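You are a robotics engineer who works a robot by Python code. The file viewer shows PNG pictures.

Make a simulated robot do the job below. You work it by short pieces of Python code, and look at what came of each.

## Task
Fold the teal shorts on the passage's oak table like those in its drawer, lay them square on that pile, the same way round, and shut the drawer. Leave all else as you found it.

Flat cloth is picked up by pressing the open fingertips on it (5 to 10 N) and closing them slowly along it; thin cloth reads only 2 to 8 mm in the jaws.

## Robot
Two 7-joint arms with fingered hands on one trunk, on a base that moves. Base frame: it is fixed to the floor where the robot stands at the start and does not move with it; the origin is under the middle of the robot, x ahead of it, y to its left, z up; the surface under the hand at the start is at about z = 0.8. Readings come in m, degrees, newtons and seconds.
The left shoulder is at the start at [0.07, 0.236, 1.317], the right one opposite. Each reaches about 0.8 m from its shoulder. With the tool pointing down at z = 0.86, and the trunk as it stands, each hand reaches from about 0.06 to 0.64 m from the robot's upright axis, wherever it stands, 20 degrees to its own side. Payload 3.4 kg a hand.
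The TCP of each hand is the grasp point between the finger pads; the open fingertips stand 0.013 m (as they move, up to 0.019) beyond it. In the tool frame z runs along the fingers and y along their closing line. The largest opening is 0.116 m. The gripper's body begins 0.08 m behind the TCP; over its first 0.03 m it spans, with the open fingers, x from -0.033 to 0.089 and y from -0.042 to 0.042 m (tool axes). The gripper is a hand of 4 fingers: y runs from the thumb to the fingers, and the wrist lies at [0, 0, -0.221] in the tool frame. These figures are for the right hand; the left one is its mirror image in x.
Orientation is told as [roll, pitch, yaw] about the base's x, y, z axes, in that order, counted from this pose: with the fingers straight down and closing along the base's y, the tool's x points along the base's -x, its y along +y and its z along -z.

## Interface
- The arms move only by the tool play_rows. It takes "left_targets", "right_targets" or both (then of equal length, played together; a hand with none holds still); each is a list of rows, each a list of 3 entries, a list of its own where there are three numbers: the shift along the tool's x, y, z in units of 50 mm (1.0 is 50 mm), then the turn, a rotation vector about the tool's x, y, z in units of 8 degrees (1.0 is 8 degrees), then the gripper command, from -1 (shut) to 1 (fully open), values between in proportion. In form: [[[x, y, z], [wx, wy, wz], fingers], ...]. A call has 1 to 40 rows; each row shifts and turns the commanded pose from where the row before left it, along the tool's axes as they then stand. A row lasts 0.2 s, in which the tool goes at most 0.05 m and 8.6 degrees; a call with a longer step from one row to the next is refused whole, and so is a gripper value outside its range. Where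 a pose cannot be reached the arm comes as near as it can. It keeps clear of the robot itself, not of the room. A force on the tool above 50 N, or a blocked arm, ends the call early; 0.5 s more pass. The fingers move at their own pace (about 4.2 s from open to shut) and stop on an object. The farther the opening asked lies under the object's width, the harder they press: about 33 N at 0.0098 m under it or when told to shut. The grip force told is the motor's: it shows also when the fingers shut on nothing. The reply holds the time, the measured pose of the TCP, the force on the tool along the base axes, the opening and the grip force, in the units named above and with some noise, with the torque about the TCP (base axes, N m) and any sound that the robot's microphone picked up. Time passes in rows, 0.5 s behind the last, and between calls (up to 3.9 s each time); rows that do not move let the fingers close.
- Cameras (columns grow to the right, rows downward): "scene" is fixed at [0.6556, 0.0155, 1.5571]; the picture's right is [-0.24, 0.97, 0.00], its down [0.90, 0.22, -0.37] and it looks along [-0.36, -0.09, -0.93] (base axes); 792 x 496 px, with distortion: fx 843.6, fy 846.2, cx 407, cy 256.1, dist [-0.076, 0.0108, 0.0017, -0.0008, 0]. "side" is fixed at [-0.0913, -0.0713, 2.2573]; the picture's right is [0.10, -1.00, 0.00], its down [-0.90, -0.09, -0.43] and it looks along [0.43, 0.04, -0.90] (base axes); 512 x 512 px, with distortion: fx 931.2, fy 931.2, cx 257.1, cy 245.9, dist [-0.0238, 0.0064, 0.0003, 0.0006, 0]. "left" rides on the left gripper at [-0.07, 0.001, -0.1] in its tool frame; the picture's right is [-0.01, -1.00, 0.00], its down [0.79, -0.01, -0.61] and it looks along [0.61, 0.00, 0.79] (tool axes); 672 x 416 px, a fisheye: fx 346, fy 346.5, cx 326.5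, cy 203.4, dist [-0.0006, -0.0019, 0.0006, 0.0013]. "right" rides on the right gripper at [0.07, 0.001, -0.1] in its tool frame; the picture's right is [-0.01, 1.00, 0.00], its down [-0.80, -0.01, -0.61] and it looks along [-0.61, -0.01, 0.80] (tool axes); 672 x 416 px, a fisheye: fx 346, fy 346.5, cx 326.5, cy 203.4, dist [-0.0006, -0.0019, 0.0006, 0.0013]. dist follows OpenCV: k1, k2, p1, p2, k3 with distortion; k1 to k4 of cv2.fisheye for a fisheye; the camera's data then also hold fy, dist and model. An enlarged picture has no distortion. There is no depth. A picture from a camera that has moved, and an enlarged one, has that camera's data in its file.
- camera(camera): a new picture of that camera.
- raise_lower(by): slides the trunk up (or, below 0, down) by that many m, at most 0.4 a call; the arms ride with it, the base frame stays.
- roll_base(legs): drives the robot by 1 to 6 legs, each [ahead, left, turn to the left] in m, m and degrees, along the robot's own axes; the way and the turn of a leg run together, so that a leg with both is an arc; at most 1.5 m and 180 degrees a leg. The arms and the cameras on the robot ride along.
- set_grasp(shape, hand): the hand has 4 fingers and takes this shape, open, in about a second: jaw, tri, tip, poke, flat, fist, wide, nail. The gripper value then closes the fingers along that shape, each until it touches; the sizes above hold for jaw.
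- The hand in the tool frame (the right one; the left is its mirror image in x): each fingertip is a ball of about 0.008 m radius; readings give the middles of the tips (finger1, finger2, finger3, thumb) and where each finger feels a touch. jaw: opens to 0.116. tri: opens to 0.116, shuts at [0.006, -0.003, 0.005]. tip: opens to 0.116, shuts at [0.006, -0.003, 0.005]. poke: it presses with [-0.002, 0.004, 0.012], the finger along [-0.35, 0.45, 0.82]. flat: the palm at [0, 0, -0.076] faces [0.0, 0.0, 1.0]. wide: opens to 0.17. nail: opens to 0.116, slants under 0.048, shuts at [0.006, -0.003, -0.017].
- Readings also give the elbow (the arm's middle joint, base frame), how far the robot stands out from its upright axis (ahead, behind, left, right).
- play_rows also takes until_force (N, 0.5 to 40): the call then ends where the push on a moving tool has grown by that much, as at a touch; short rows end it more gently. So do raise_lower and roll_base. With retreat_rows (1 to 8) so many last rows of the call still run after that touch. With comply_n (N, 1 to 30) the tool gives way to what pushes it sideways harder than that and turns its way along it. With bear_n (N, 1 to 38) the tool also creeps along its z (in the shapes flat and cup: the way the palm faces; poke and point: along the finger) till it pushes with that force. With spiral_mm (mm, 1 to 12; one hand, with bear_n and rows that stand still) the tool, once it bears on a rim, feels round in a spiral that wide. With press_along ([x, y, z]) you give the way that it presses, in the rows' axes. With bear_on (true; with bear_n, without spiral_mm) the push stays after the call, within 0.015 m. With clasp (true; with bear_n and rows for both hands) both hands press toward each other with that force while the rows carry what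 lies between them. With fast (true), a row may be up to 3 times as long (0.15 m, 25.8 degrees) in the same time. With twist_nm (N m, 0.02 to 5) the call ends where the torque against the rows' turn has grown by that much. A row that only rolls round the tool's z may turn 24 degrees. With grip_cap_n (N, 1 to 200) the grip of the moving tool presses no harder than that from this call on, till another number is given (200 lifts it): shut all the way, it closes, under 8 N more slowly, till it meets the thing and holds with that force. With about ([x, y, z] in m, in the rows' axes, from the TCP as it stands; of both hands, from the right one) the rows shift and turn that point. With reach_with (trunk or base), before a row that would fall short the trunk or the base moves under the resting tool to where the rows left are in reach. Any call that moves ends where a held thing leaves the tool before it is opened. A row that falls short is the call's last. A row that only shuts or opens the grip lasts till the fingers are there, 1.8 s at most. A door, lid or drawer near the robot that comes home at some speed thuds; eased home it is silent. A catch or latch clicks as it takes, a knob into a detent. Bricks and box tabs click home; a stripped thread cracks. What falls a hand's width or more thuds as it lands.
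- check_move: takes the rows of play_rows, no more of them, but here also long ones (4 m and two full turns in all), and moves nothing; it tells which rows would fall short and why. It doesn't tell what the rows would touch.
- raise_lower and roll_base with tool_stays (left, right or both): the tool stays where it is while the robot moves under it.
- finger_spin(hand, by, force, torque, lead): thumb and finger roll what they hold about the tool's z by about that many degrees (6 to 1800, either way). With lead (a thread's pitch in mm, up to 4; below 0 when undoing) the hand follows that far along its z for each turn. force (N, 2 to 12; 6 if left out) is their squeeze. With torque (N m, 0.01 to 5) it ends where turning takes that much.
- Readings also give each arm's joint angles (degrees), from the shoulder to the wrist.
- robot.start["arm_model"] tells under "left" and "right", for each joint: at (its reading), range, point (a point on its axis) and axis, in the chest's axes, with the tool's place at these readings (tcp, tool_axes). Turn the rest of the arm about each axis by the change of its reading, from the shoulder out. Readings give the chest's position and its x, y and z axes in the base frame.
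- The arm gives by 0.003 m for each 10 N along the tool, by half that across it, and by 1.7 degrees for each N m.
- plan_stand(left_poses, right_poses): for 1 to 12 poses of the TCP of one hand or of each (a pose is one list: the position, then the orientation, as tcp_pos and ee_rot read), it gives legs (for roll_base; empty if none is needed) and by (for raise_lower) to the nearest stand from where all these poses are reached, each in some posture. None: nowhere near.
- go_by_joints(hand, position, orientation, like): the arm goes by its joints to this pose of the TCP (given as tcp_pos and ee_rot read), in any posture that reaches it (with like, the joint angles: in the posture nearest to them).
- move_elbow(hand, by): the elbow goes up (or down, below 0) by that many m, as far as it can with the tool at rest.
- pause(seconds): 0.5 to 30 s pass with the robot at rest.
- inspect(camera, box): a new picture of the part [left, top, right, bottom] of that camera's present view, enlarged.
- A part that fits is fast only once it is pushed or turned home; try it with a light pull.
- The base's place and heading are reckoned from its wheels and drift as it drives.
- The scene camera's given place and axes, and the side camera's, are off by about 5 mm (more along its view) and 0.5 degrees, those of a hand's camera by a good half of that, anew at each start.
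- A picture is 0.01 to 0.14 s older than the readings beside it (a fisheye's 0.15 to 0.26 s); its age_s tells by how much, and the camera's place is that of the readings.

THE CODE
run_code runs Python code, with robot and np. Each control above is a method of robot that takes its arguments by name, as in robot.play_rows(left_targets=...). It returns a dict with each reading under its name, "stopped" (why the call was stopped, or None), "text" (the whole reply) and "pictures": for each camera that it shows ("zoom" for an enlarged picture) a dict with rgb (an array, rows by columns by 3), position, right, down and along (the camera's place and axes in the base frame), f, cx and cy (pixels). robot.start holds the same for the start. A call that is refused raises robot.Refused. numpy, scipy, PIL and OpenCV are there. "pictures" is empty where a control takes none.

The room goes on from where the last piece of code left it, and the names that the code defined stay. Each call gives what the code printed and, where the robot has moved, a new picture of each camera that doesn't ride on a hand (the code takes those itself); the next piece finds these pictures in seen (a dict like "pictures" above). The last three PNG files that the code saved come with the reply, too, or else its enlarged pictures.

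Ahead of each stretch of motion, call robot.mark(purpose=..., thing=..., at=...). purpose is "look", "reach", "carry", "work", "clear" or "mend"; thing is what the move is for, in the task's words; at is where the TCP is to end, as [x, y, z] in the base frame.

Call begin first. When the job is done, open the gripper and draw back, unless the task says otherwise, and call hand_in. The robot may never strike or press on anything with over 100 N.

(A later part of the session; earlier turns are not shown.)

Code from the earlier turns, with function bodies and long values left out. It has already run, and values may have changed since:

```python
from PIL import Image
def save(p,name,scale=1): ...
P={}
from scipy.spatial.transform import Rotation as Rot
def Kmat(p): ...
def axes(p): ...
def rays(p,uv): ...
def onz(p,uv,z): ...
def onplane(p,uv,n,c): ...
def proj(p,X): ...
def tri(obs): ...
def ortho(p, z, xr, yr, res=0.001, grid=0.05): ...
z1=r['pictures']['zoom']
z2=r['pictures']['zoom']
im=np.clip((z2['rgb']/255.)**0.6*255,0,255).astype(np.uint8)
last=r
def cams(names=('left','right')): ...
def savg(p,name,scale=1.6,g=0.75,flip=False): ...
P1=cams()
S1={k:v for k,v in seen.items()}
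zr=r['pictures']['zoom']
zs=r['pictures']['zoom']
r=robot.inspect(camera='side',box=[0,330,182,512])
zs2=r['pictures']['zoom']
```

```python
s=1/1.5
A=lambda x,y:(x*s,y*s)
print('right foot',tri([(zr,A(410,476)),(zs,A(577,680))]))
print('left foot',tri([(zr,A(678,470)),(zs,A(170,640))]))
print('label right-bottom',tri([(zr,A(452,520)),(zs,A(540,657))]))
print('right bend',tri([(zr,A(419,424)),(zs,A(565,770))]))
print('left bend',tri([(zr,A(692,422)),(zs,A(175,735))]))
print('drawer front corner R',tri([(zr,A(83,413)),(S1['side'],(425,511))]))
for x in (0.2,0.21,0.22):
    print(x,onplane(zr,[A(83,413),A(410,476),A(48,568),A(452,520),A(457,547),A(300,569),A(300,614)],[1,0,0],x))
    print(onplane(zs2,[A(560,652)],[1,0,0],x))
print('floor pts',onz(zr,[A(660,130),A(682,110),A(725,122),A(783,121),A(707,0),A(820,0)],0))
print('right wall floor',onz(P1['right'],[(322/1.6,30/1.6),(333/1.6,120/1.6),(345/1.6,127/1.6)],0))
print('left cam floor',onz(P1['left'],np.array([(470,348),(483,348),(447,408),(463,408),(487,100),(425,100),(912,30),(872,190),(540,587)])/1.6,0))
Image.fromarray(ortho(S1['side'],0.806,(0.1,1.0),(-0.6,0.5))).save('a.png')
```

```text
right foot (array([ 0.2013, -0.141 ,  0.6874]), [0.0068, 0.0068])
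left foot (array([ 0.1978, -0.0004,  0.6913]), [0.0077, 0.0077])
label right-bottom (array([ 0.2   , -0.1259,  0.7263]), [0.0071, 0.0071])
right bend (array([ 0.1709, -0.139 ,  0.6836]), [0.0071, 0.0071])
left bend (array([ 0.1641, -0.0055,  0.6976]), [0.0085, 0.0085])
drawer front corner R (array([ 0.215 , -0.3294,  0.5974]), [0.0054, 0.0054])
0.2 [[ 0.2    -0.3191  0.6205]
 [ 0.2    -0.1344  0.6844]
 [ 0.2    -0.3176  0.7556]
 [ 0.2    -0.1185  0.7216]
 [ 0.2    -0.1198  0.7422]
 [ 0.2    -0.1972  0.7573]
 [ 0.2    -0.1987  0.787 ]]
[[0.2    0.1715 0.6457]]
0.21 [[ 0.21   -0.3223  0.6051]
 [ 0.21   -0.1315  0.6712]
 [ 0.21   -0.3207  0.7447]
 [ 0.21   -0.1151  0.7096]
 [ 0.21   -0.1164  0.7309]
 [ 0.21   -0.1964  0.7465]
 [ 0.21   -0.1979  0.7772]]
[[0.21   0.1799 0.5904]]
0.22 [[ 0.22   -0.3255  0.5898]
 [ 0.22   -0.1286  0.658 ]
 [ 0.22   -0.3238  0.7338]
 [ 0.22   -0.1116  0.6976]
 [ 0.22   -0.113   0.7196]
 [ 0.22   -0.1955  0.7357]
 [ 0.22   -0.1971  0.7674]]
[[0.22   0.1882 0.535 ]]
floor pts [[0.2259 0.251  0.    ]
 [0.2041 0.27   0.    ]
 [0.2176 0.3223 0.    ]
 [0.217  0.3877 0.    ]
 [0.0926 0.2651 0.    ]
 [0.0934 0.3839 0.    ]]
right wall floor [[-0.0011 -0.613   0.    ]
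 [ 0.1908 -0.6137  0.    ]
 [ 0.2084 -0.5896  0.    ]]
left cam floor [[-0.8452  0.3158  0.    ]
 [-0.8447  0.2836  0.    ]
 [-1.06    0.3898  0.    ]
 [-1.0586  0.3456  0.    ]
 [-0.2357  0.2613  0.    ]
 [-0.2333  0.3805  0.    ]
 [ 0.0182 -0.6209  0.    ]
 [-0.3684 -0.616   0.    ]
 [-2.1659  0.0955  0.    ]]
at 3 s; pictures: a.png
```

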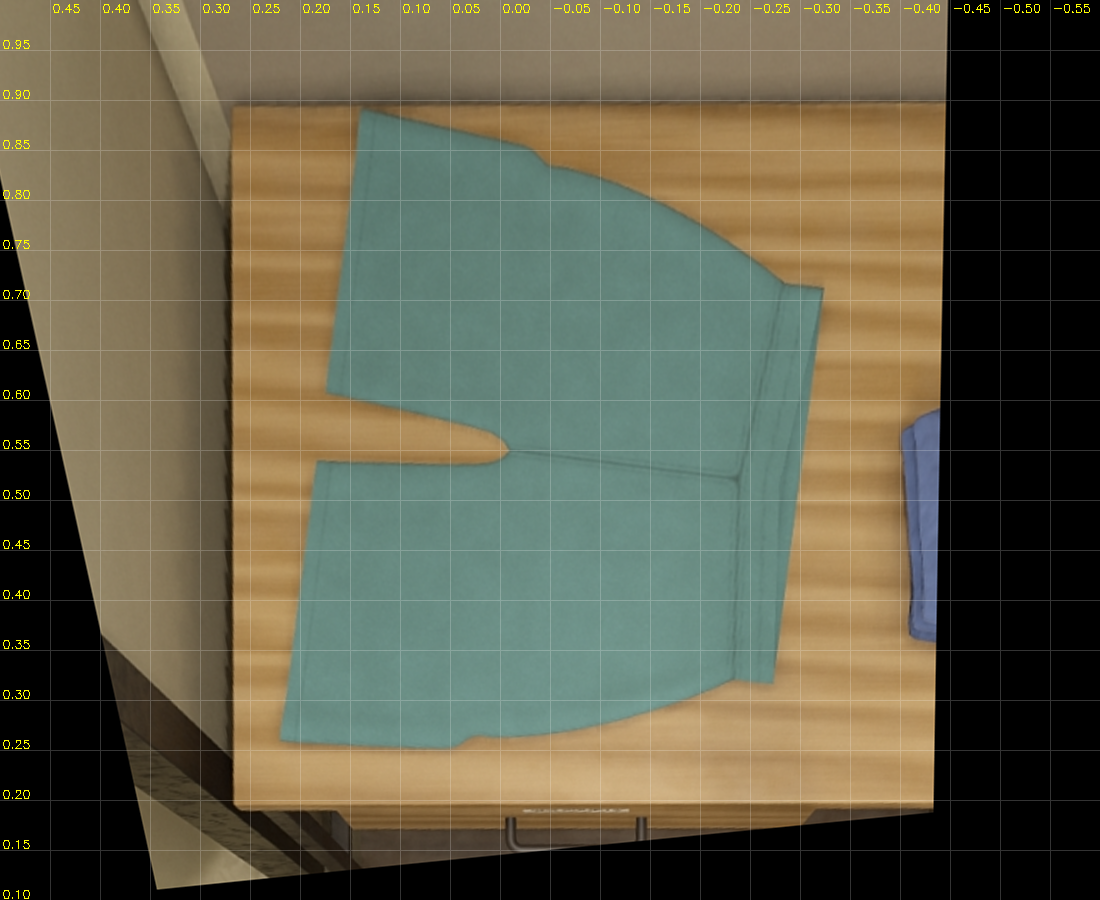

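```python
from scipy.spatial.transform import Slerp
from scipy.interpolate import CubicSpline, PchipInterpolator
R0=np.diag([-1.,1,-1])
def Rm(rpy): return Rot.from_euler('xyz',rpy,degrees=True).as_matrix()@R0
def rpy(R): return Rot.from_matrix(R@R0.T).as_euler('xyz',degrees=True)
def Rzy(z,y):
    z=np.asarray(z,float);z=z/np.linalg.norm(z);y=np.asarray(y,float);y=y-z*(y@z);y/=np.linalg.norm(y);return np.c_[np.cross(y,z),y,z]
def pose(h,r=None):
    r=r or last
    return np.array(r[h+'_tcp_pos'],float),Rm(r[h+'_ee_rot'])
def g_of(w): return float(np.clip(2*w/0.116-1,-1,1))
def torows(p,R,poses,grips):
    rows=[]
    for (q,Q),g in zip(poses,grips):
        sh=R.T@(q-p)/0.05; w=Rot.from_matrix(R.T@Q).as_rotvec(degrees=True)/8
        rows.append([sh.tolist(),w.tolist(),float(g)]); p,R=q,Q
    return rows
def ease(n,a=0.25):
    t=(np.arange(n)+0.5)/n; v=np.minimum(1,np.minimum(t,1-t)/a+0.15) if a>0 else np.ones(n); return np.cumsum(v)/v.sum()
def curve(wps,vmax=0.04,wmax=7.0):
    # wps: list of (p,R); returns f(u), total cost in rows
    ps=np.array([w[0] for w in wps]); Rs=Rot.from_matrix(np.array([w[1] for w in wps]))
    c=[max(np.linalg.norm(ps[i+1]-ps[i])/vmax,np.degrees((Rs[i].inv()*Rs[i+1]).magnitude())/wmax,1e-3) for i in range(len(wps)-1)]
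    u=np.r_[0,np.cumsum(c)]/sum(c); fp=PchipInterpolator(u,ps); sl=Slerp(u,Rs)
    return (lambda t:(fp(min(max(t,0),1)),sl(min(max(t,0),1)).as_matrix())),sum(c)
def okrows(rows): return all(np.linalg.norm(r[0])<=0.995 and np.linalg.norm(r[1])*8<=8.5 for r in rows)
def plan(paths,grips,vmax=0.04,wmax=7.0,n=None,a=0.25,start=None):
    # paths: {hand:[(p,R),...]}, grips: {hand: value or function of u}
    cs={h:curve([(start or {}).get(h) or pose(h)]+list(w),vmax,wmax) for h,w in paths.items()}
    n=n or max(2,int(np.ceil(max(c[1] for c in cs.values())*(1+0.8*a))))
    while True:
        us=ease(n,a); out={}
        for h,(f,_) in cs.items():
            g=grips[h]; gs=[g(u) if callable(g) else g for u in us]
            out[h+'_targets']=torows(*((start or {}).get(h) or pose(h)),[f(u) for u in us],gs)
        if all(okrows(v) for v in out.values()): return out
        n+=1
def brief(r):
    for h in ('left','right'):
        print(h,'p',r[h+'_tcp_pos'],'rot',r[h+'_ee_rot'],'F',r[h+'_wrist_force'],'w',r[h+'_width'],'gf',r[h+'_grasp_force'],'elbow',r[h+'_elbow'],'q',r[h+'_joint angles'])
    print('t',r['t'],'stopped',r['stopped'],'base',r['robot x, y, heading'],'out',r['stands out'],'chest',r['chest position'])
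    known=('t:','left_','right_','trunk travel','robot x','stands out','chest')
    for l in r['text'].split('\n'):
        if not l.startswith(known) or 'touch' in l or 'mean' in l: print('  >',l)
def play(rows,show=True,**kw):
    global last
    n=len(next(iter(rows.values())))
    for i in range(0,n,40):
        last=robot.play_rows(**{k:v[i:i+40] for k,v in rows.items()},**kw)
        if last['stopped']: break
    if show: brief(last)
    return last
# arm model
AM=robot.start['arm_model']
def fk(h,q):
    m=AM[h]; T=np.eye(4); pts=[]
    for i in range(7):
        a=np.array(m['axis'][i],float);a/=np.linalg.norm(a);p=np.array(m['point'][i]);pts.append(T[:3,:3]@p+T[:3,3])
        Ri=Rot.from_rotvec(a*np.radians(q[i]-m['at'][i])).as_matrix();Ti=np.eye(4);Ti[:3,:3]=Ri;Ti[:3,3]=p-Ri@p;T=T@Ti
    return T[:3,:3]@np.array(m['tcp'])+T[:3,3],T[:3,:3]@np.array(m['tool_axes']).T,np.array(pts)
for h in ('left','right'):
    p,R,pts=fk(h,last[h+'_joint angles']); print(p+last['chest position'],rpy(R),pts+last['chest position'])
print('waist corner, right cam',onz(zr,[A(168,791),A(250,792)],0.808),' side',onz(S1['side'],[(409.5,418.5),(386,415)],0.808),'scene',onz(S1['scene'],[(208,160),(242,172)],0.808))
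for z in (0.2,0.25,0.3): print('column',onz(P1['left'],np.array([(570,318),(686,320),(635,172),(512,260),(757,240)])/1.6,z))
th=np.radians(22)
for sg in (1,-1):
    Rg=Rzy([np.cos(th),0,-np.sin(th)],[0,0,sg]); print(rpy(Rg))
    rows=plan({'right':[(np.array([0.10,-0.07,0.72]),Rg)]},{'right':0})
    c=robot.check_move(**rows); print(len(rows['right_targets']),c)
```

```text
[-0.0428  0.1964  0.9493] [ 0.0237 -0.1008 -0.0078] [[-0.4346  0.1672  1.3173]
 [-0.4346  0.2341  1.3172]
 [-0.4096  0.2401  1.2393]
 [-0.3245  0.2492  1.0658]
 [-0.2258  0.2331  1.0819]
 [-0.0432  0.1963  1.1707]
 [-0.0431  0.1962  1.1157]]
[-0.0347 -0.2248  0.9872] [-0.0679 -0.1597  0.0204] [[-0.4346 -0.1711  1.3174]
 [-0.4346 -0.238   1.3175]
 [-0.394  -0.2942  1.2735]
 [-0.2752 -0.4092  1.173 ]
 [-0.186  -0.3613  1.1743]
 [-0.0353 -0.2245  1.2086]
 [-0.0352 -0.2245  1.1536]]
waist corner, right cam [[ 0.3031 -0.2626  0.808 ]
 [ 0.3043 -0.2216  0.808 ]]  side [[ 0.3171 -0.2736  0.808 ]
 [ 0.3191 -0.2362  0.808 ]] scene [[ 0.3173 -0.2742  0.808 ]
 [ 0.322  -0.2366  0.808 ]]
column [[-0.601   0.0982  0.2   ]
 [-0.6022 -0.1329  0.2   ]
 [-0.3005  0.0079  0.2   ]
 [-0.4742  0.2092  0.2   ]
 [-0.417  -0.239   0.2   ]]
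column [[-0.5638  0.104   0.25  ]
 [-0.565  -0.1135  0.25  ]
 [-0.281   0.019   0.25  ]
 [-0.4445  0.2084  0.25  ]
 [-0.3907 -0.2133  0.25  ]]
column [[-0.5266  0.1097  0.3   ]
 [-0.5277 -0.0941  0.3   ]
 [-0.2616  0.0301  0.3   ]
 [-0.4148  0.2076  0.3   ]
 [-0.3643 -0.1877  0.3   ]]
[ 68.   0. -90.]
19 {'stopped': None, 'text': 'right hand would fall short: row 12, 13, 14, 15, 16 (row 12: joint 5, 7 at its end (1 is at the shoulder); short by 0.022 m and 7.0 degrees; the last pose is in reach with the trunk moved by -0.15 m; with reach_with the robot looks for a place from which the rows are in reach)\nright fingertips at the last pose, as now bent (base frame): [[0.129, -0.051, 0.779], [0.129, -0.089, 0.779], [0.08, -0.088, 0.657], [0.08, -0.05, 0.657]]', 'right hand would fall short': 'row 12, 13, 14, 15, 16 (row 12: joint 5, 7 at its end (1 is at the shoulder); short by 0.022 m and 7.0 degrees; the last pose is in reach with the trunk moved by -0.15 m; with reach_with the robot looks for a place from which the rows are in reach)', 'right fingertips at the last pose, as now bent (base frame)': [[0.129, -0.051, 0.779], [0.129, -0.089, 0.779], [0.08, -0.088, 0.657], [0.08, -0.05, 0.657]], 'pictures': {}}
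[-68.   0.  90.]
19 {'stopped': None, 'text': 'right hand would fall short: row 15, 16, 17, 18, 19 (row 15: joint 3, 5 at its end (1 is at the shoulder); short by 0.01 m and 4.0 degrees; the last pose is in reach with the trunk moved by -0.15 m; with reach_with the robot looks for a place from which the rows are in reach)\nright fingertips at the last pose, as now bent (base frame): [[0.08, -0.088, 0.657], [0.08, -0.05, 0.657], [0.129, -0.05, 0.78], [0.129, -0.088, 0.78]]', 'right hand would fall short': 'row 15, 16, 17, 18, 19 (row 15: joint 3, 5 at its end (1 is at the shoulder); short by 0.01 m and 4.0 degrees; the last pose is in reach with the trunk moved by -0.15 m; with reach_with the robot looks for a place from which the rows are in reach)', 'right fingertips at the last pose, as now bent (base frame)': [[0.08, -0.088, 0.657], [0.08, -0.05, 0.657], [0.129, -0.05, 0.78], [0.129, -0.088, 0.78]], 'pictures': {}}
at 3 s; pictures: scene, side
```

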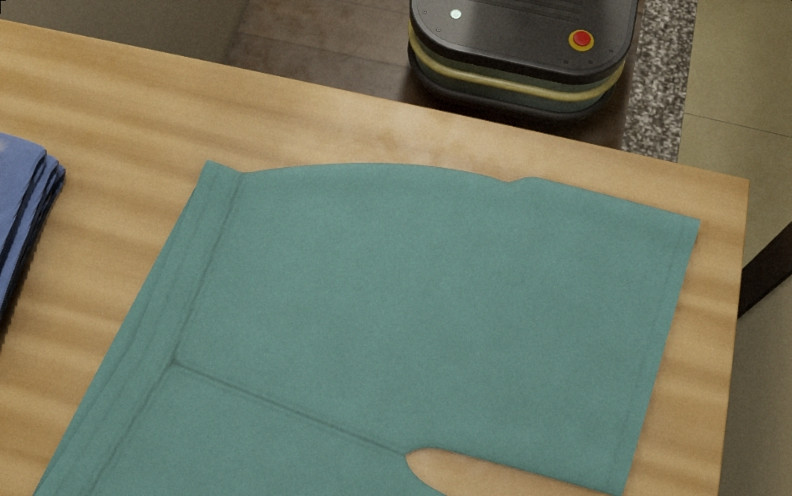

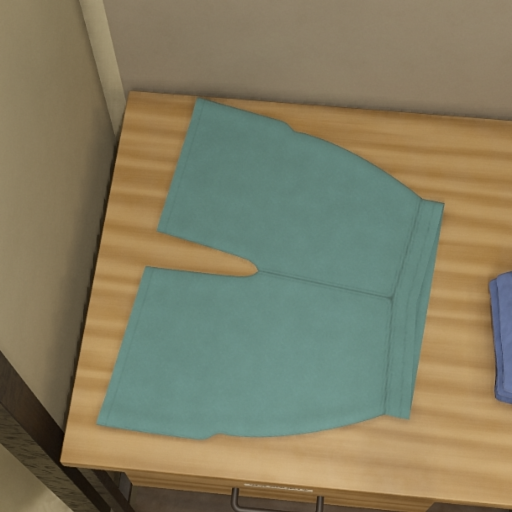

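```python
def chk(rows):
    try:
        c=robot.check_move(**rows); return ' | '.join(l for l in c['text'].split('\n') if 'fingertips' not in l)
    except robot.Refused as e: return 'REFUSED '+str(e)
def iksim(h,q0,poses,chest,wn=0.05):
    m=AM[h]; rg=np.array(m['range']); mid=rg.mean(1); half=(rg[:,1]-rg[:,0])/2; q=np.array(q0,float); out=[]
    for p,R in poses:
        for it in range(25):
            pp,RR,pts=fk(h,q); e=np.r_[p-chest-pp,0.3*Rot.from_matrix(R@RR.T).as_rotvec()]
            J=np.zeros((6,7))
            for i in range(7):
                q2=q.copy();q2[i]+=0.01;p2,R2,_=fk(h,q2);J[:,i]=np.r_[p2-pp,0.3*Rot.from_matrix(R2@RR.T).as_rotvec()]/np.radians(0.01)
            Jp=J.T@np.linalg.inv(J@J.T+1e-4*np.eye(6)); s=(q-mid)/half
            dq=Jp@e+(np.eye(7)-Jp@J)@(-wn*s**5)*(it<10)
            q=np.clip(q+np.degrees(dq),rg[:,0],rg[:,1])
        out.append((q.copy(),np.linalg.norm(e),fk(h,q)[2][3]+chest))
    return out
dz=np.array([0,0,0.22]); H=np.array([0.162,-0.068,0.69])
for tilt in (25,35,45):
  th=np.radians(tilt); zt=np.array([np.cos(th),0,-np.sin(th)])
  for sg in (1,-1):
    Rg=Rzy(zt,[0,0,sg])
    r1=plan({'right':[(H+dz-0.07*zt,Rg),(H+dz,Rg)]},{'right':0})['right_targets']
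    r2=torows(H+dz,Rg,[(H+dz-[0.04*k,0,0],Rg) for k in range(1,11)],[0]*10)
    print(tilt,sg,len(r1),chk({'right_targets':r1+r2}))
Rl=Rm([0,-38,-25])
print(chk(plan({'left':[(np.array([0.02,0.0,0.97])+dz,Rl)]},{'left':1})))
```

```text
25 1 21 right hand would fall short: row 11, 12, 13, 14, 15, 16, 17, 18, 27, 28, 29, 30, 31 (row 11: joint 5, 7 at its end (1 is at the shoulder); short by 0.008 m and 4.0 degrees; another posture of the arm reaches the last pose; with reach_with the robot looks for a place from which the rows are in reach)
25 -1 21 right hand would fall short: row 18, 23, 31 (row 18: joint 3, 5 at its end (1 is at the shoulder); short by 0.01 m and 2.0 degrees; another posture of the arm reaches the last pose; with reach_with the robot looks for a place from which the rows are in reach)
35 1 20 right hand would fall short: row 11, 12, 13, 14, 15, 16, 17, 27, 28, 29, 30 (row 11: joint 5, 7 at its end (1 is at the shoulder); short by 0.013 m and 6.0 degrees; another posture of the arm reaches the last pose; with reach_with the robot looks for a place from which the rows are in reach)
35 -1 20 right hand would fall short: row 28 (row 28: joint 3, 5 at its end (1 is at the shoulder); short by 0.02 m and 1.0 degrees; another posture of the arm reaches the last pose; with reach_with the robot looks for a place from which the rows are in reach)
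45 1 19 right hand would fall short: row 10, 11, 12, 13, 14, 15, 16, 26, 27, 28, 29 (row 10: joint 5, 7 at its end (1 is at the shoulder); short by 0.004 m and 2.0 degrees; another posture of the arm reaches the last pose; with reach_with the robot looks for a place from which the rows are in reach)
45 -1 19 every row is in reach
every row is in reach
at 3 s; pictures: scene, side
```

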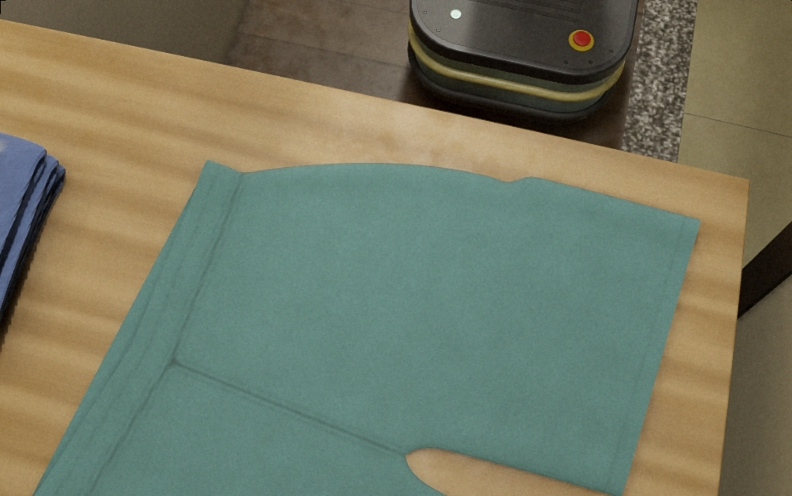

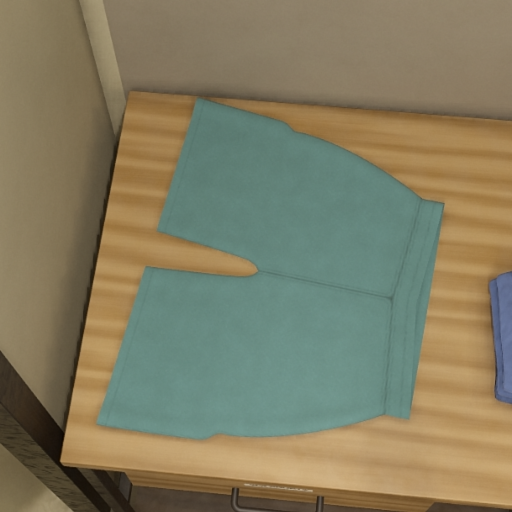

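```python
def rowposes(p,R,rows):
    out=[]
    for s_,w,g in rows:
        p=p+R@np.array(s_)*0.05; R=R@Rot.from_rotvec(np.array(w)*8,degrees=True).as_matrix(); out.append((p,R))
    return out
def simrows(h,rows,every=2,wn=0.05):
    o=iksim(h,last[h+'_joint angles'],rowposes(*pose(h),rows),np.array(last['chest position']),wn)
    for i,(q,e,el) in enumerate(o):
        if i%every==0 or i==len(o)-1: print(i,q.round(0),round(e,4),el.round(3))
    return o
th=np.radians(45); zt=np.array([np.cos(th),0,-np.sin(th)]); Rg=Rzy(zt,[0,0,-1])
r1=plan({'right':[(H+dz-0.07*zt,Rg),(H+dz,Rg)]},{'right':0})['right_targets']
r2=torows(H+dz,Rg,[(H+dz-[0.04*k,0,0],Rg) for k in range(1,11)],[0]*10)
o=simrows('right',r1+r2)
o=simrows('left',plan({'left':[(np.array([0.02,0.0,0.97])+dz,Rl)]},{'left':1})['left_targets'])
```

```text
0 [  46.   43.  -53.  100. -121.   98.  132.] 0.0 [-0.269 -0.409  1.18 ]
2 [  52.   42.  -63.  102. -122.   95.  132.] 0.0 [-0.254 -0.404  1.193]
4 [  59.   38.  -73.  102. -126.   93.  129.] 0.0 [-0.232 -0.386  1.204]
6 [  65.   33.  -83.  101. -130.   89.  125.] 0.0 [-0.212 -0.364  1.218]
8 [  70.   29.  -92.   98. -134.   84.  119.] 0.0 [-0.196 -0.344  1.232]
10 [  74.   25.  -99.   95. -139.   78.  112.] 0.0 [-0.185 -0.326  1.244]
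12 [  77.   22. -105.   90. -143.   69.  105.] 0.0 [-0.179 -0.314  1.252]
14 [  78.   20. -110.   85. -149.   59.   97.] 0.0 [-0.176 -0.307  1.254]
16 [  75.   15. -111.   71. -150.   50.   92.] 0.0 [-0.175 -0.284  1.238]
18 [  72.    9. -112.   57. -148.   43.   89.] 0.0 [-0.178 -0.256  1.221]
20 [  73.   19. -114.   83. -158.   56.  102.] 0.0 [-0.183 -0.303  1.228]
22 [  74.   23. -119.  101. -164.   68.  112.] 0.0016 [-0.187 -0.322  1.231]
24 [  80.   18. -133.  114. -164.   78.  129.] 0.0029 [-0.174 -0.3    1.255]
26 [  80.    9. -139.  123. -164.   90.  141.] 0.0007 [-0.169 -0.264  1.25 ]
28 [  73.    1. -143.  128. -164.  104.  150.] 0.0 [-0.18  -0.226  1.214]
0 [  18.    5.  -12.  100.   10. -115.  103.] 0.0018 [-0.321  0.253  1.068]
2 [  22.    7.  -19.  107.   15. -115.  108.] 0.0031 [-0.305  0.259  1.076]
4 [  29.    8.  -26.  111.   19. -114.  112.] 0.0 [-0.278  0.259  1.092]
6 [  38.    7.  -32.  112.   22. -111.  115.] 0.0 [-0.247  0.254  1.117]
8 [  47.    7.  -37.  111.   26. -106.  117.] 0.0 [-0.219  0.249  1.147]
9 [  49.    7.  -39.  110.   27. -105.  118.] 0.0 [-0.213  0.252  1.156]
at 3 s; pictures: none, as the robot has not moved
```

```python
pre=H-0.07*zt
robot.mark(purpose='reach',thing='drawer handle',at=pre.tolist())
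last=robot.raise_lower(by=-0.22); brief(last)
rows=plan({'right':[(pre,Rg)],'left':[(np.array([0.02,0.02,0.98]),Rl)]},{'right':g_of(0.045),'left':1})
print(chk(rows))
o=rowposes(*pose('right'),rows['right_targets']); o2=rowposes(*pose('left'),rows['left_targets'])
print([round(float(np.linalg.norm((a[0]-0.2*a[1][:,2])-b[0])),3) for a,b in zip(o,o2)])
```

```text
left p [-0.0404, 0.1972, 0.7285] rot [0.0, 0.2, 0.2] F [0.3, 0.3, 0.6] w 0.116 gf 0.1 elbow [-0.324, 0.25, 0.846] q [17.8, 4.2, -9.8, 98.9, 7.7, -115.6, 101.5]
right p [-0.0314, -0.2242, 0.7657] rot [0.0, 0.1, 0.1] F [0.2, -0.2, 0.5] w 0.116 gf 0.0 elbow [-0.273, -0.409, 0.952] q [42.7, 43.2, -48.5, 100.5, -121.5, 99.7, 132.2]
t 6.5 stopped None base [-0.5031, 0.0001, 0.1] out [0.56, 0.26, 0.3, 0.48] chest [-0.5001, -0.0026, 1.0969]
every row is in reach
[0.473, 0.454, 0.426, 0.39, 0.354, 0.319, 0.285, 0.253, 0.223, 0.195, 0.172, 0.153, 0.14, 0.135, 0.136, 0.139, 0.141]
at 7 s; pictures: scene, side
```

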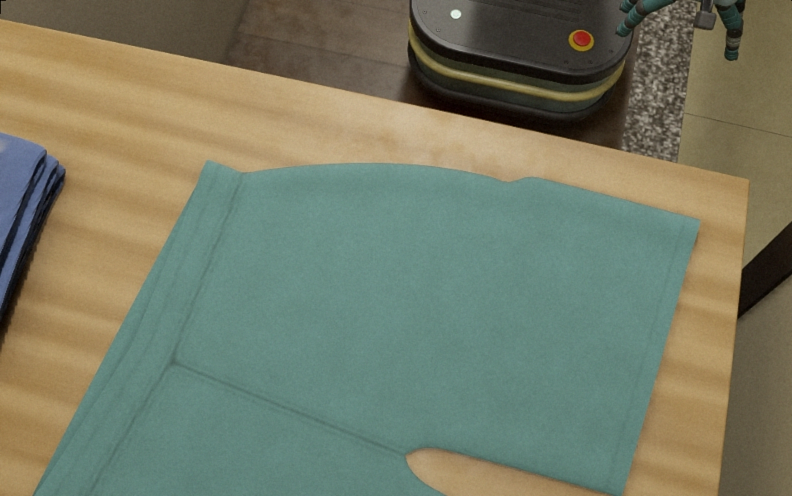

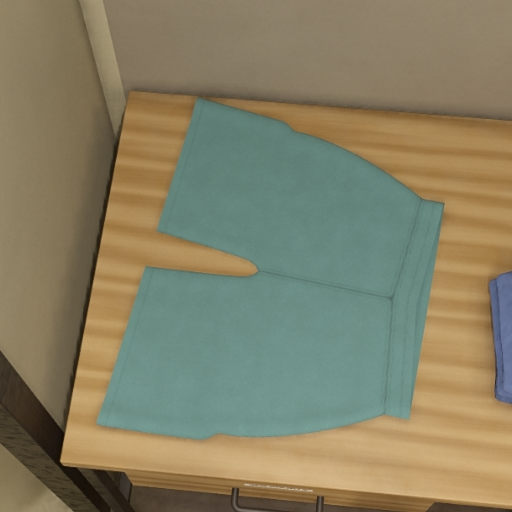

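```python
P2=cams(('right',))
rows=plan({'right':[(pre,Rg)],'left':[(np.array([0.03,0.06,1.0]),Rm([0,-38,-20]))]},{'right':g_of(0.045),'left':1})
print(chk(rows))
play(rows)
P3=cams(); savg(P2['right'],'a.png'); savg(P3['right'],'r.png'); savg(P3['left'],'l.png')
```

```text
every row is in reach
left p [0.0292, 0.0608, 0.9988] rot [-0.1, -38.1, -19.9] F [1.8, -1.4, -1.9] w 0.116 gf 0.1 elbow [-0.202, 0.31, 0.969] q [56.2, 19.6, -38.5, 114.1, 38.8, -105.7, 124.9]
right p [0.1116, -0.0677, 0.7387] rot [-45.1, -0.2, 89.9] F [-1.4, -0.5, -0.3] w 0.0448 gf 0.0 elbow [-0.207, -0.32, 0.963] q [58.7, 23.3, -84.9, 84.6, -162.8, 63.5, 77.5]
t 11.1 stopped None base [-0.5031, 0.0001, 0.1] out [0.65, 0.26, 0.38, 0.38] chest [-0.4999, -0.0019, 1.0969]
  > left joints allow a turn about the tool's z of: [320.0, -60.0]
  > right joints allow a turn about the tool's z of: [90.0, -290.0]
at 11 s; pictures: scene, side, a.png, r.png, l.png
```

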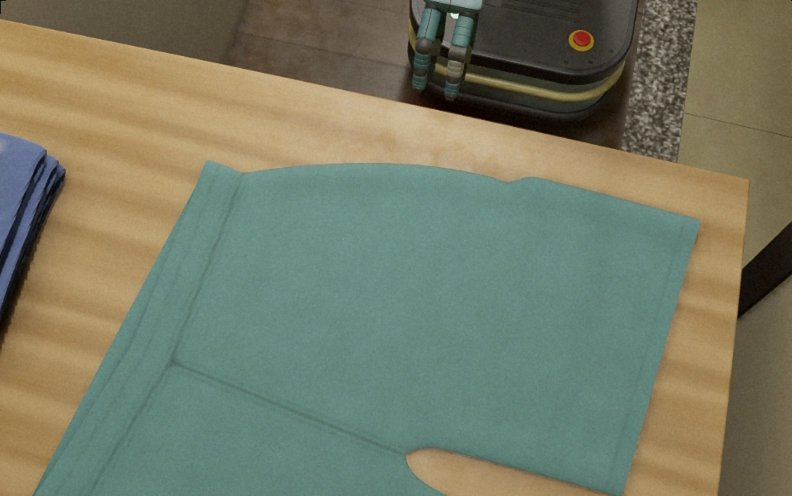

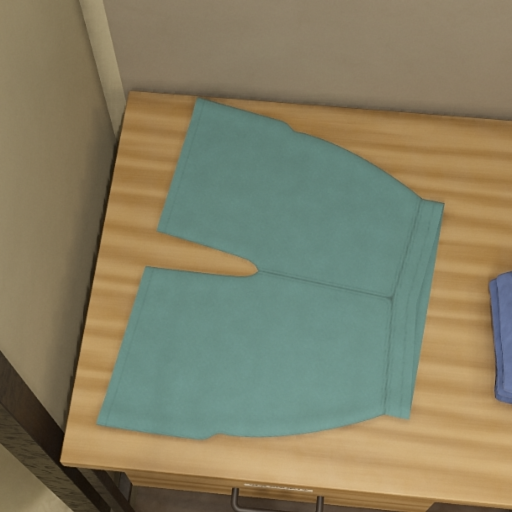

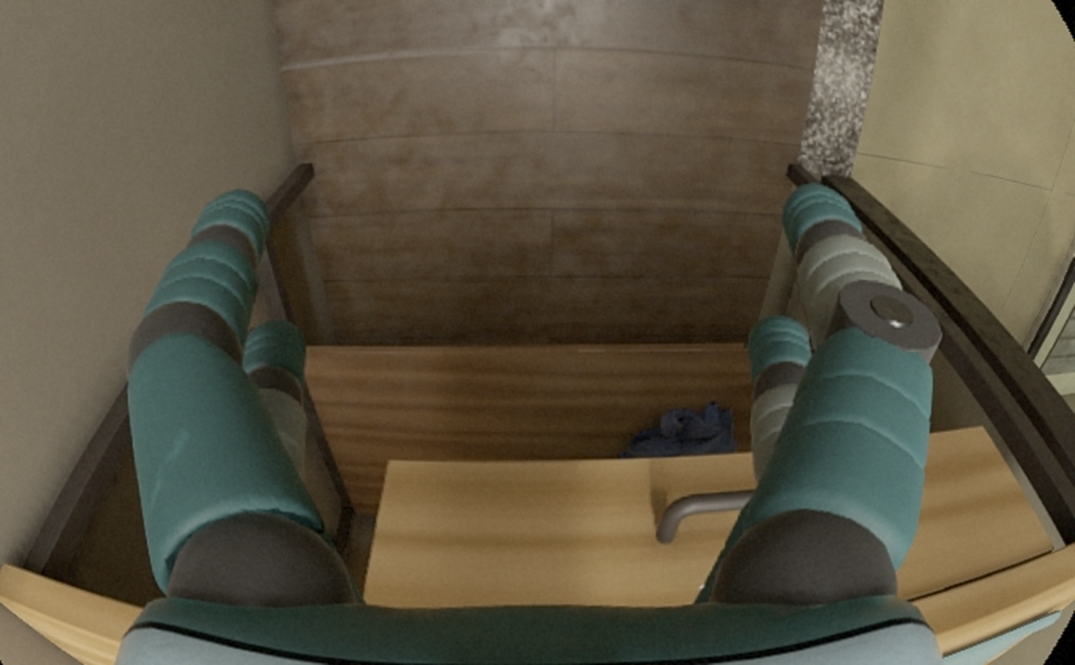

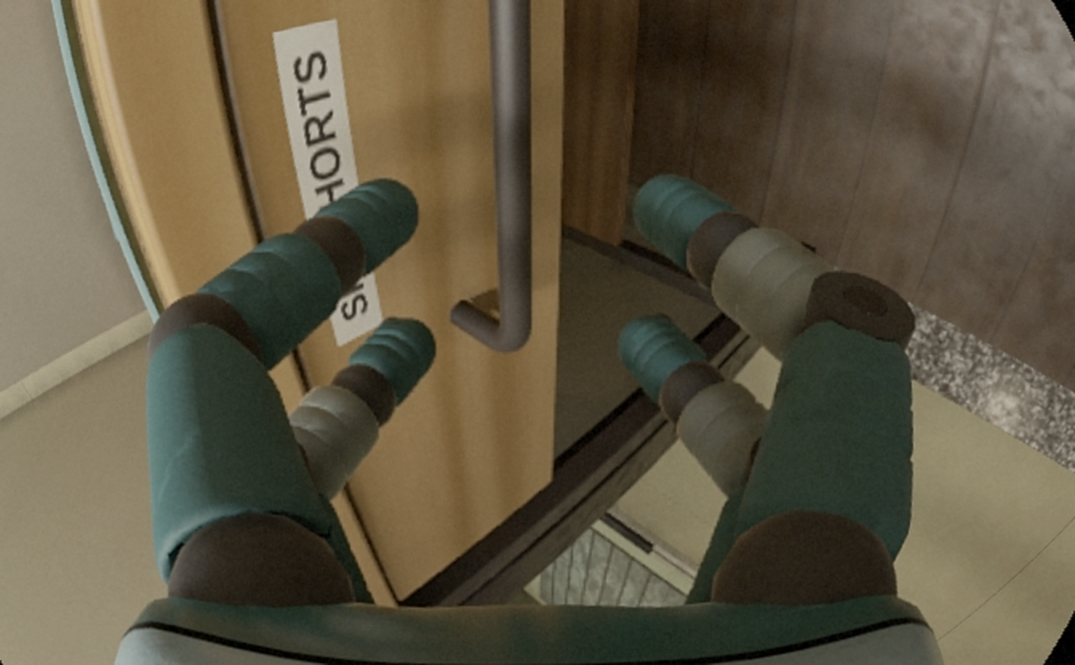

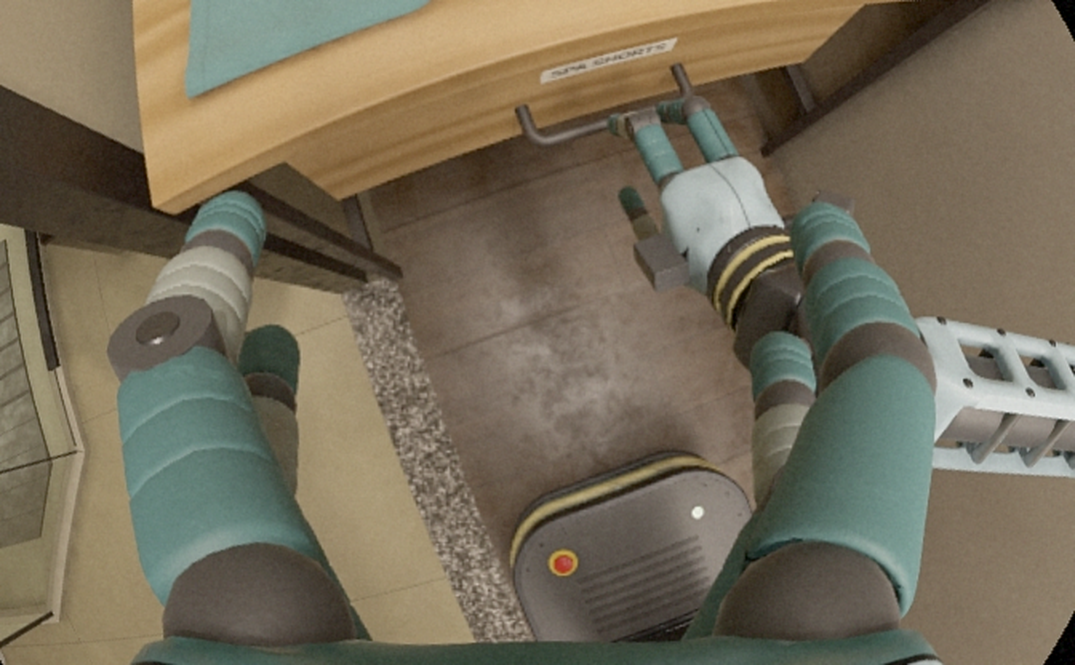

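```python
B=lambda x,y:((x+0.5)/1.6-0.5,(y+0.5)/1.6-0.5)
print('left foot',tri([(P3['right'],B(459,313)),(P3['left'],B(521,109)),(zr,A(678,470))]))
print('right foot',tri([(P2['right'],B(665,537)),(P3['left'],B(676,68)),(zr,A(410,476))]))
print('label R bottom',tri([(P3['right'],B(337,19)),(P3['left'],B(672,50)),(zr,A(452,520))]))
print('front corner L bottom',tri([(P3['right'],B(553,480)),(P3['left'],B(335,200)),(P2['right'],B(981,427))]))
print('front corner R bottom',tri([(P3['left'],B(803,62)),(P2['right'],B(388,461)),(zr,A(83,413))]))
print('front corner L top',tri([(P3['right'],B(398,601)),(P2['right'],B(1053,551))]))
def line_y(obs):
    Aa=[];b=[]
    for p,uv in obs:
        d=rays(p,[uv])[0];n=np.array([d[2],-d[0]]);n/=np.linalg.norm(n);o=np.array(p['position'])[[0,2]];Aa.append(n);b.append(n@o)
    Aa=np.array(Aa);b=np.array(b);x=np.linalg.lstsq(Aa,b,rcond=None)[0];return x,(Aa@x-b).round(4)
print('bar',line_y([(P3['right'],B(511,60)),(P3['right'],B(514,250)),(P3['left'],B(580,132)),(P2['right'],B(725,501)),(zr,A(540,419))]))
print('shelf top front edge',line_y([(P2['right'],B(540,351)),(zr,A(300,398)),(P3['right'],B(628,150))]))
print('shelf bottom front edge',line_y([(P2['right'],B(540,344)),(zr,A(300,388)),(P3['right'],B(635,150))]))
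print('table corner',tri([(P3['left'],B(152,207)),(P1['right'],B(1017,377))]), onz(P3['left'],[B(152,207),B(186,96)],0.806))
pR,RR=pose('right'); tips=pR+np.array(last['right_fingertips'])@RR.T; print(tips, proj(P3['right'],tips)*1.6)
```

```text
left foot (array([0.1916, 0.0005, 0.6958]), [0.0015, 0.002, 0.0033])
right foot (array([ 0.1903, -0.1387,  0.6961]), [0.0019, 0.002, 0.0017])
label R bottom (array([ 0.1903, -0.1242,  0.7341]), [0.0016, 0.0025, 0.0022])
front corner L bottom (array([0.1976, 0.1842, 0.6264]), [0.0011, 0.0019, 0.0009])
front corner R bottom (array([ 0.1915, -0.3172,  0.6333]), [0.002, 0.0016, 0.0008])
front corner L top (array([0.1942, 0.1792, 0.7651]), [0.0011, 0.0011])
bar (array([0.1601, 0.692 ]), array([ 0.001 ,  0.0013,  0.    , -0.0013, -0.0011]))
shelf top front edge (array([0.4539, 0.1992]), array([ 0.0006,  0.0022, -0.0028]))
shelf bottom front edge (array([0.4463, 0.1915]), array([ 0.0004,  0.0015, -0.0019]))
table corner (array([0.1888, 0.2757, 0.7975]), [0.003, 0.003]) [[0.1874 0.2692 0.806 ]
 [0.2564 0.2261 0.806 ]]
[[ 0.0935 -0.0863  0.7136]
 [ 0.0939 -0.0489  0.714 ]
 [ 0.1367 -0.0486  0.7564]
 [ 0.1357 -0.0863  0.7571]] [[662.0953 214.224 ]
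 [640.6568 350.4806]
 [399.6289 352.5267]
 [375.5098 219.1349]]
at 11 s; pictures: none, as the robot has not moved
```

```python
H=np.array([0.1605,-0.068,0.6915])
robot.mark(purpose='reach',thing='drawer handle',at=H.tolist())
rows=plan({'right':[(H,Rg)]},{'right':g_of(0.032)},vmax=0.015)
play(rows)
if not last['stopped'] and np.linalg.norm(last['right_wrist_force'])<10:
    play({'right_targets':[[[0,0,0],[0,0,0],-1]]})
P4=cams(('right',)); savg(P4['right'],'r.png')
```

```text
left p [0.0285, 0.0606, 0.999] rot [-0.1, -38.1, -20.0] F [2.0, -1.4, -0.9] w 0.116 gf 0.0 elbow [-0.203, 0.31, 0.969] q [56.1, 19.6, -38.6, 114.3, 38.8, -105.8, 125.0]
right p [0.1604, -0.0681, 0.6918] rot [-45.1, 0.3, 90.0] F [-1.3, -0.7, -0.1] w 0.0314 gf 0.0 elbow [-0.192, -0.271, 0.969] q [62.4, 13.1, -93.7, 60.5, -158.2, 48.8, 78.8]
t 12.8 stopped None base [-0.5031, 0.0001, 0.1] out [0.69, 0.26, 0.38, 0.34] chest [-0.4998, -0.0019, 1.0972]
  > right joints allow a turn about the tool's z of: [100.0, -280.0]
left p [0.0292, 0.0603, 0.9987] rot [-0.1, -38.1, -20.0] F [1.8, -1.7, -0.5] w 0.116 gf 0.1 elbow [-0.202, 0.31, 0.969] q [56.2, 19.6, -38.5, 114.6, 38.8, -106.0, 125.1]
right p [0.1613, -0.0687, 0.6878] rot [-45.0, 0.3, 89.9] F [1.2, -0.6, -7.4] w 0.0056 gf 32.8 elbow [-0.192, -0.271, 0.968] q [62.1, 13.0, -93.8, 60.1, -158.5, 48.5, 79.1]
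t 15.0 stopped None base [-0.5031, 0.0001, 0.1] out [0.68, 0.26, 0.38, 0.34] chest [-0.4976, -0.002, 1.0971]
  > left_mean force: [1.8, -1.37, -0.83]
  > right_mean force: [0.26, -0.49, -1.69]
  > right_touch: [[0.0191, 0.0023, -0.0029], -, -, -]
  > right joints allow a turn about the tool's z of: [100.0, -280.0]
at 15 s; pictures: scene, side, r.png
```

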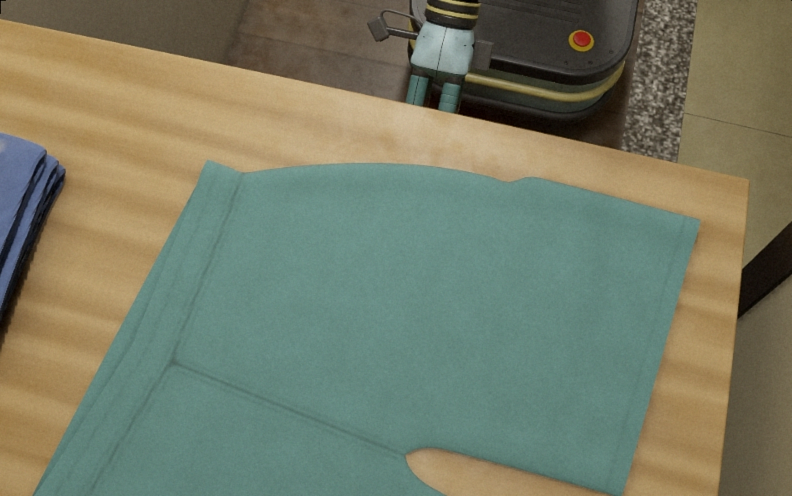

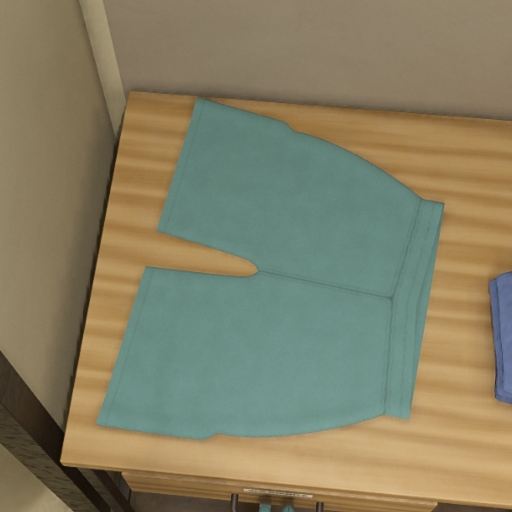

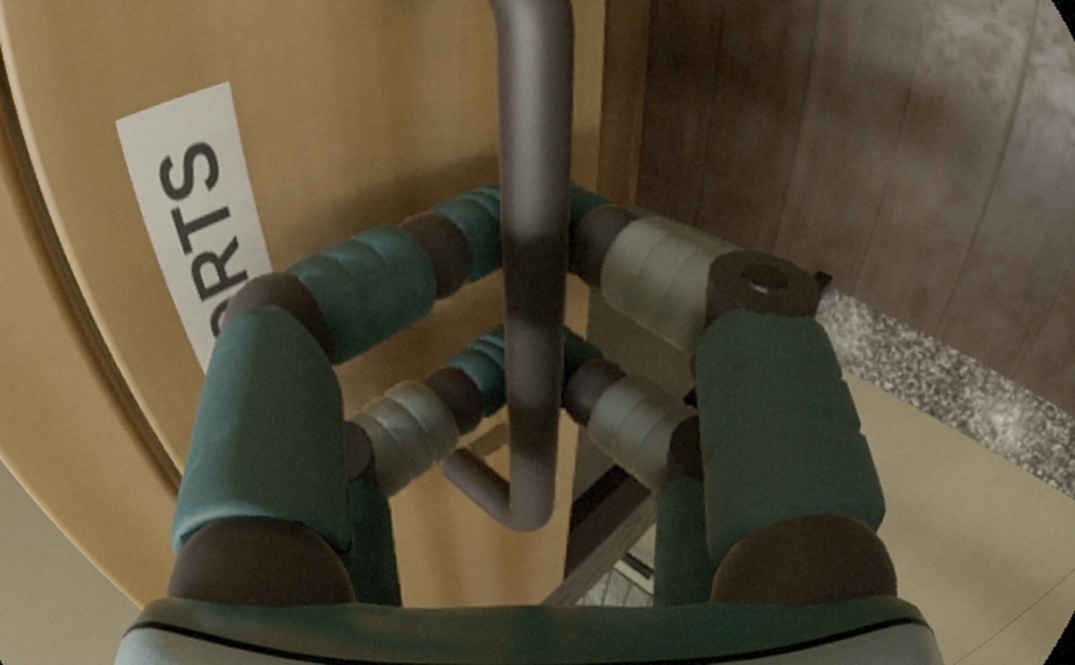

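```python
p,R=pose('right'); tgt=p+[-0.2,0,0]
robot.mark(purpose='work',thing='drawer',at=tgt.tolist())
rows=plan({'right':[(tgt,R)]},{'right':-1},vmax=0.02)
print(chk(rows))
play(rows,comply_n=8)
P5=cams(); savg(P5['right'],'r.png'); savg(P5['left'],'l.png')
```

```text
every row is in reach
left p [0.0294, 0.0598, 0.9982] rot [-0.1, -38.0, -20.0] F [1.7, -1.0, -0.2] w 0.116 gf 0.2 elbow [-0.203, 0.31, 0.969] q [56.1, 19.6, -38.6, 114.4, 38.8, -105.8, 125.0]
right p [-0.0382, -0.0686, 0.6891] rot [-45.0, 0.0, 90.1] F [2.0, -2.4, -7.3] w 0.0028 gf 32.8 elbow [-0.182, -0.32, 1.02] q [76.4, 22.3, -125.3, 109.1, -165.8, 74.1, 119.4]
t 18.0 stopped None base [-0.5031, 0.0001, 0.1] out [0.58, 0.26, 0.38, 0.39] chest [-0.4983, -0.0025, 1.0971]
  > right joints allow a turn about the tool's z of: [50.0, -310.0]
at 18 s; pictures: scene, side, r.png, l.png
```

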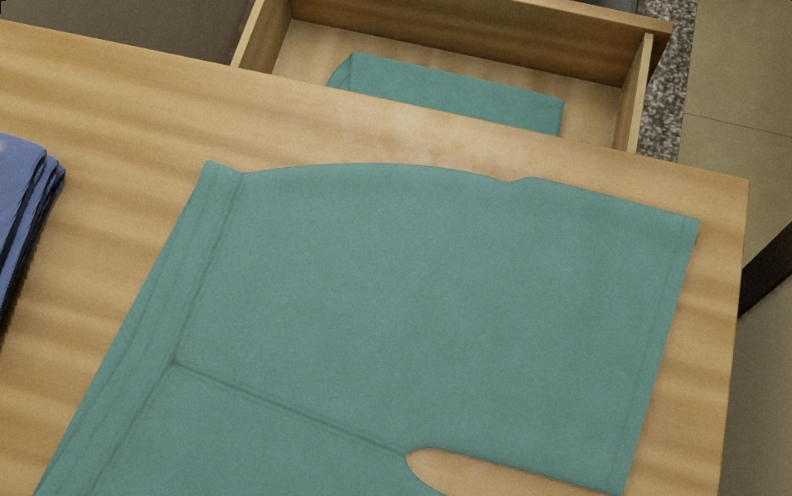

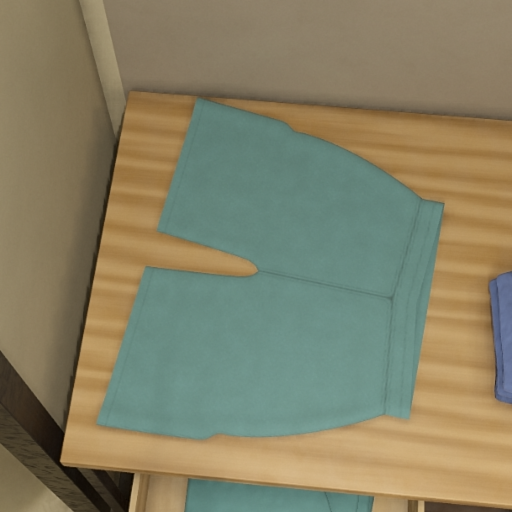

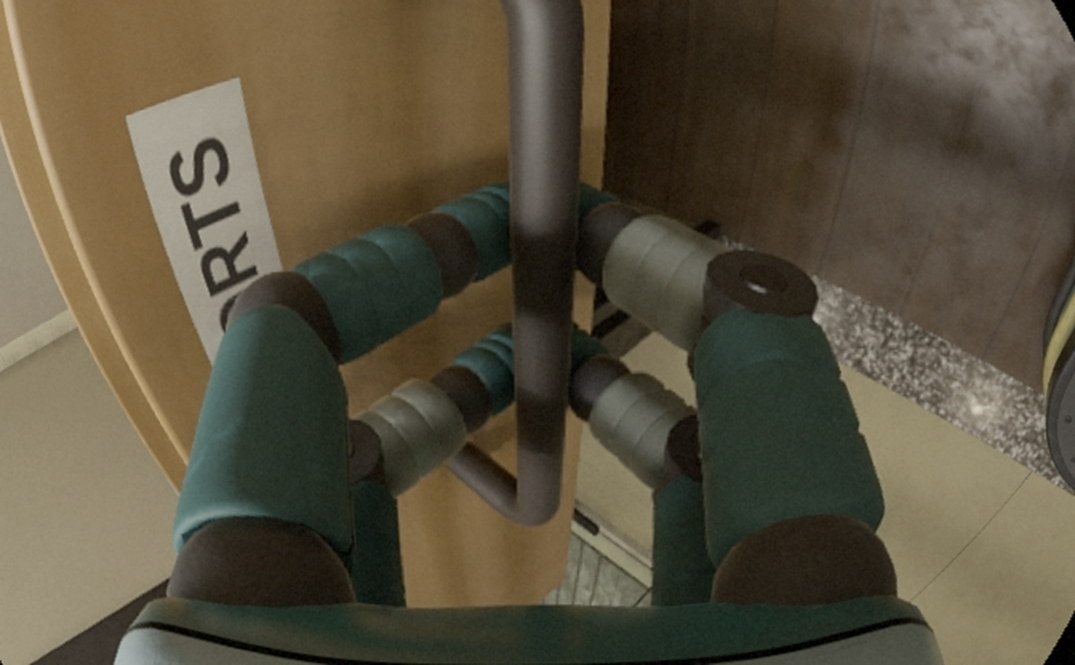

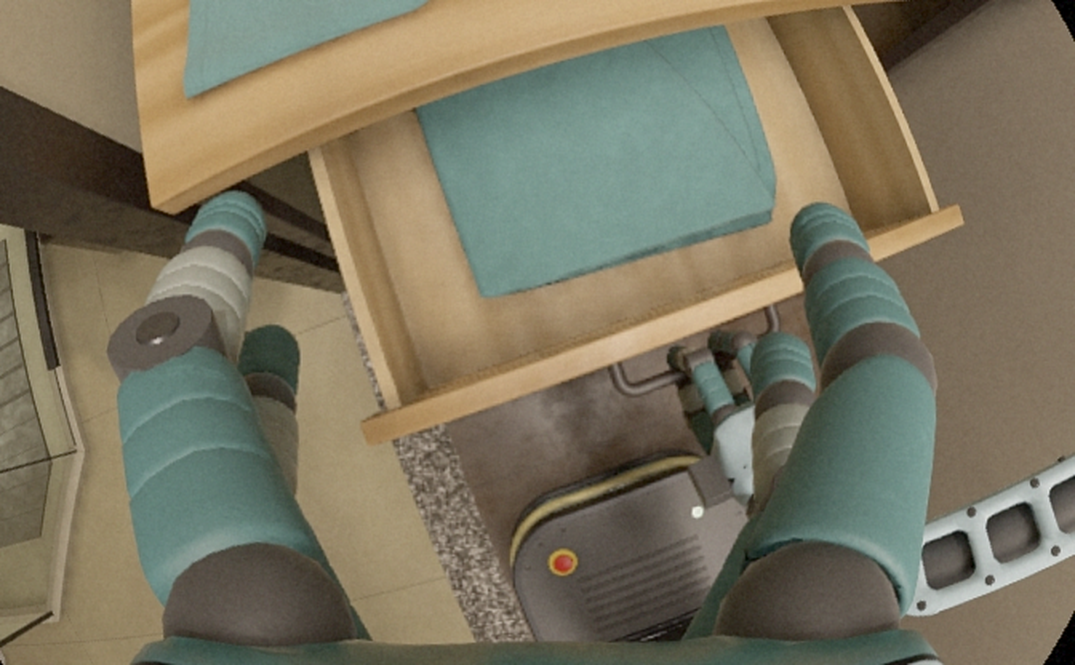

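```python
p,R=pose('right'); tgt=p+[-0.17,0,0]
rows=plan({'right':[(tgt,R)]},{'right':-1},vmax=0.012,a=0)
c=chk(rows); print(c)
if 'every row' in c:
    robot.mark(purpose='work',thing='drawer',at=tgt.tolist())
    play(rows,comply_n=8,until_force=12)
    P6=cams(); savg(P6['right'],'r.png'); savg(P6['left'],'l.png')
```

```text
every row is in reach
left p [0.0291, 0.06, 0.9983] rot [-0.1, -38.1, -20.0] F [1.6, -1.0, -0.3] w 0.116 gf 0.0 elbow [-0.203, 0.31, 0.969] q [56.1, 19.6, -38.6, 114.2, 38.7, -105.7, 125.0]
right p [-0.2074, -0.0689, 0.689] rot [-44.9, 0.0, 90.1] F [2.2, -2.0, -6.4] w 0.0028 gf 32.7 elbow [-0.174, -0.245, 1.004] q [74.7, 5.5, -141.2, 127.1, -165.6, 100.0, 145.8]
t 25.2 stopped None base [-0.5031, 0.0001, 0.1] out [0.58, 0.26, 0.38, 0.32] chest [-0.4992, -0.0023, 1.0971]
  > right joints allow a turn about the tool's z of: [20.0, -330.0]
at 25 s; pictures: scene, side, r.png, l.png
```

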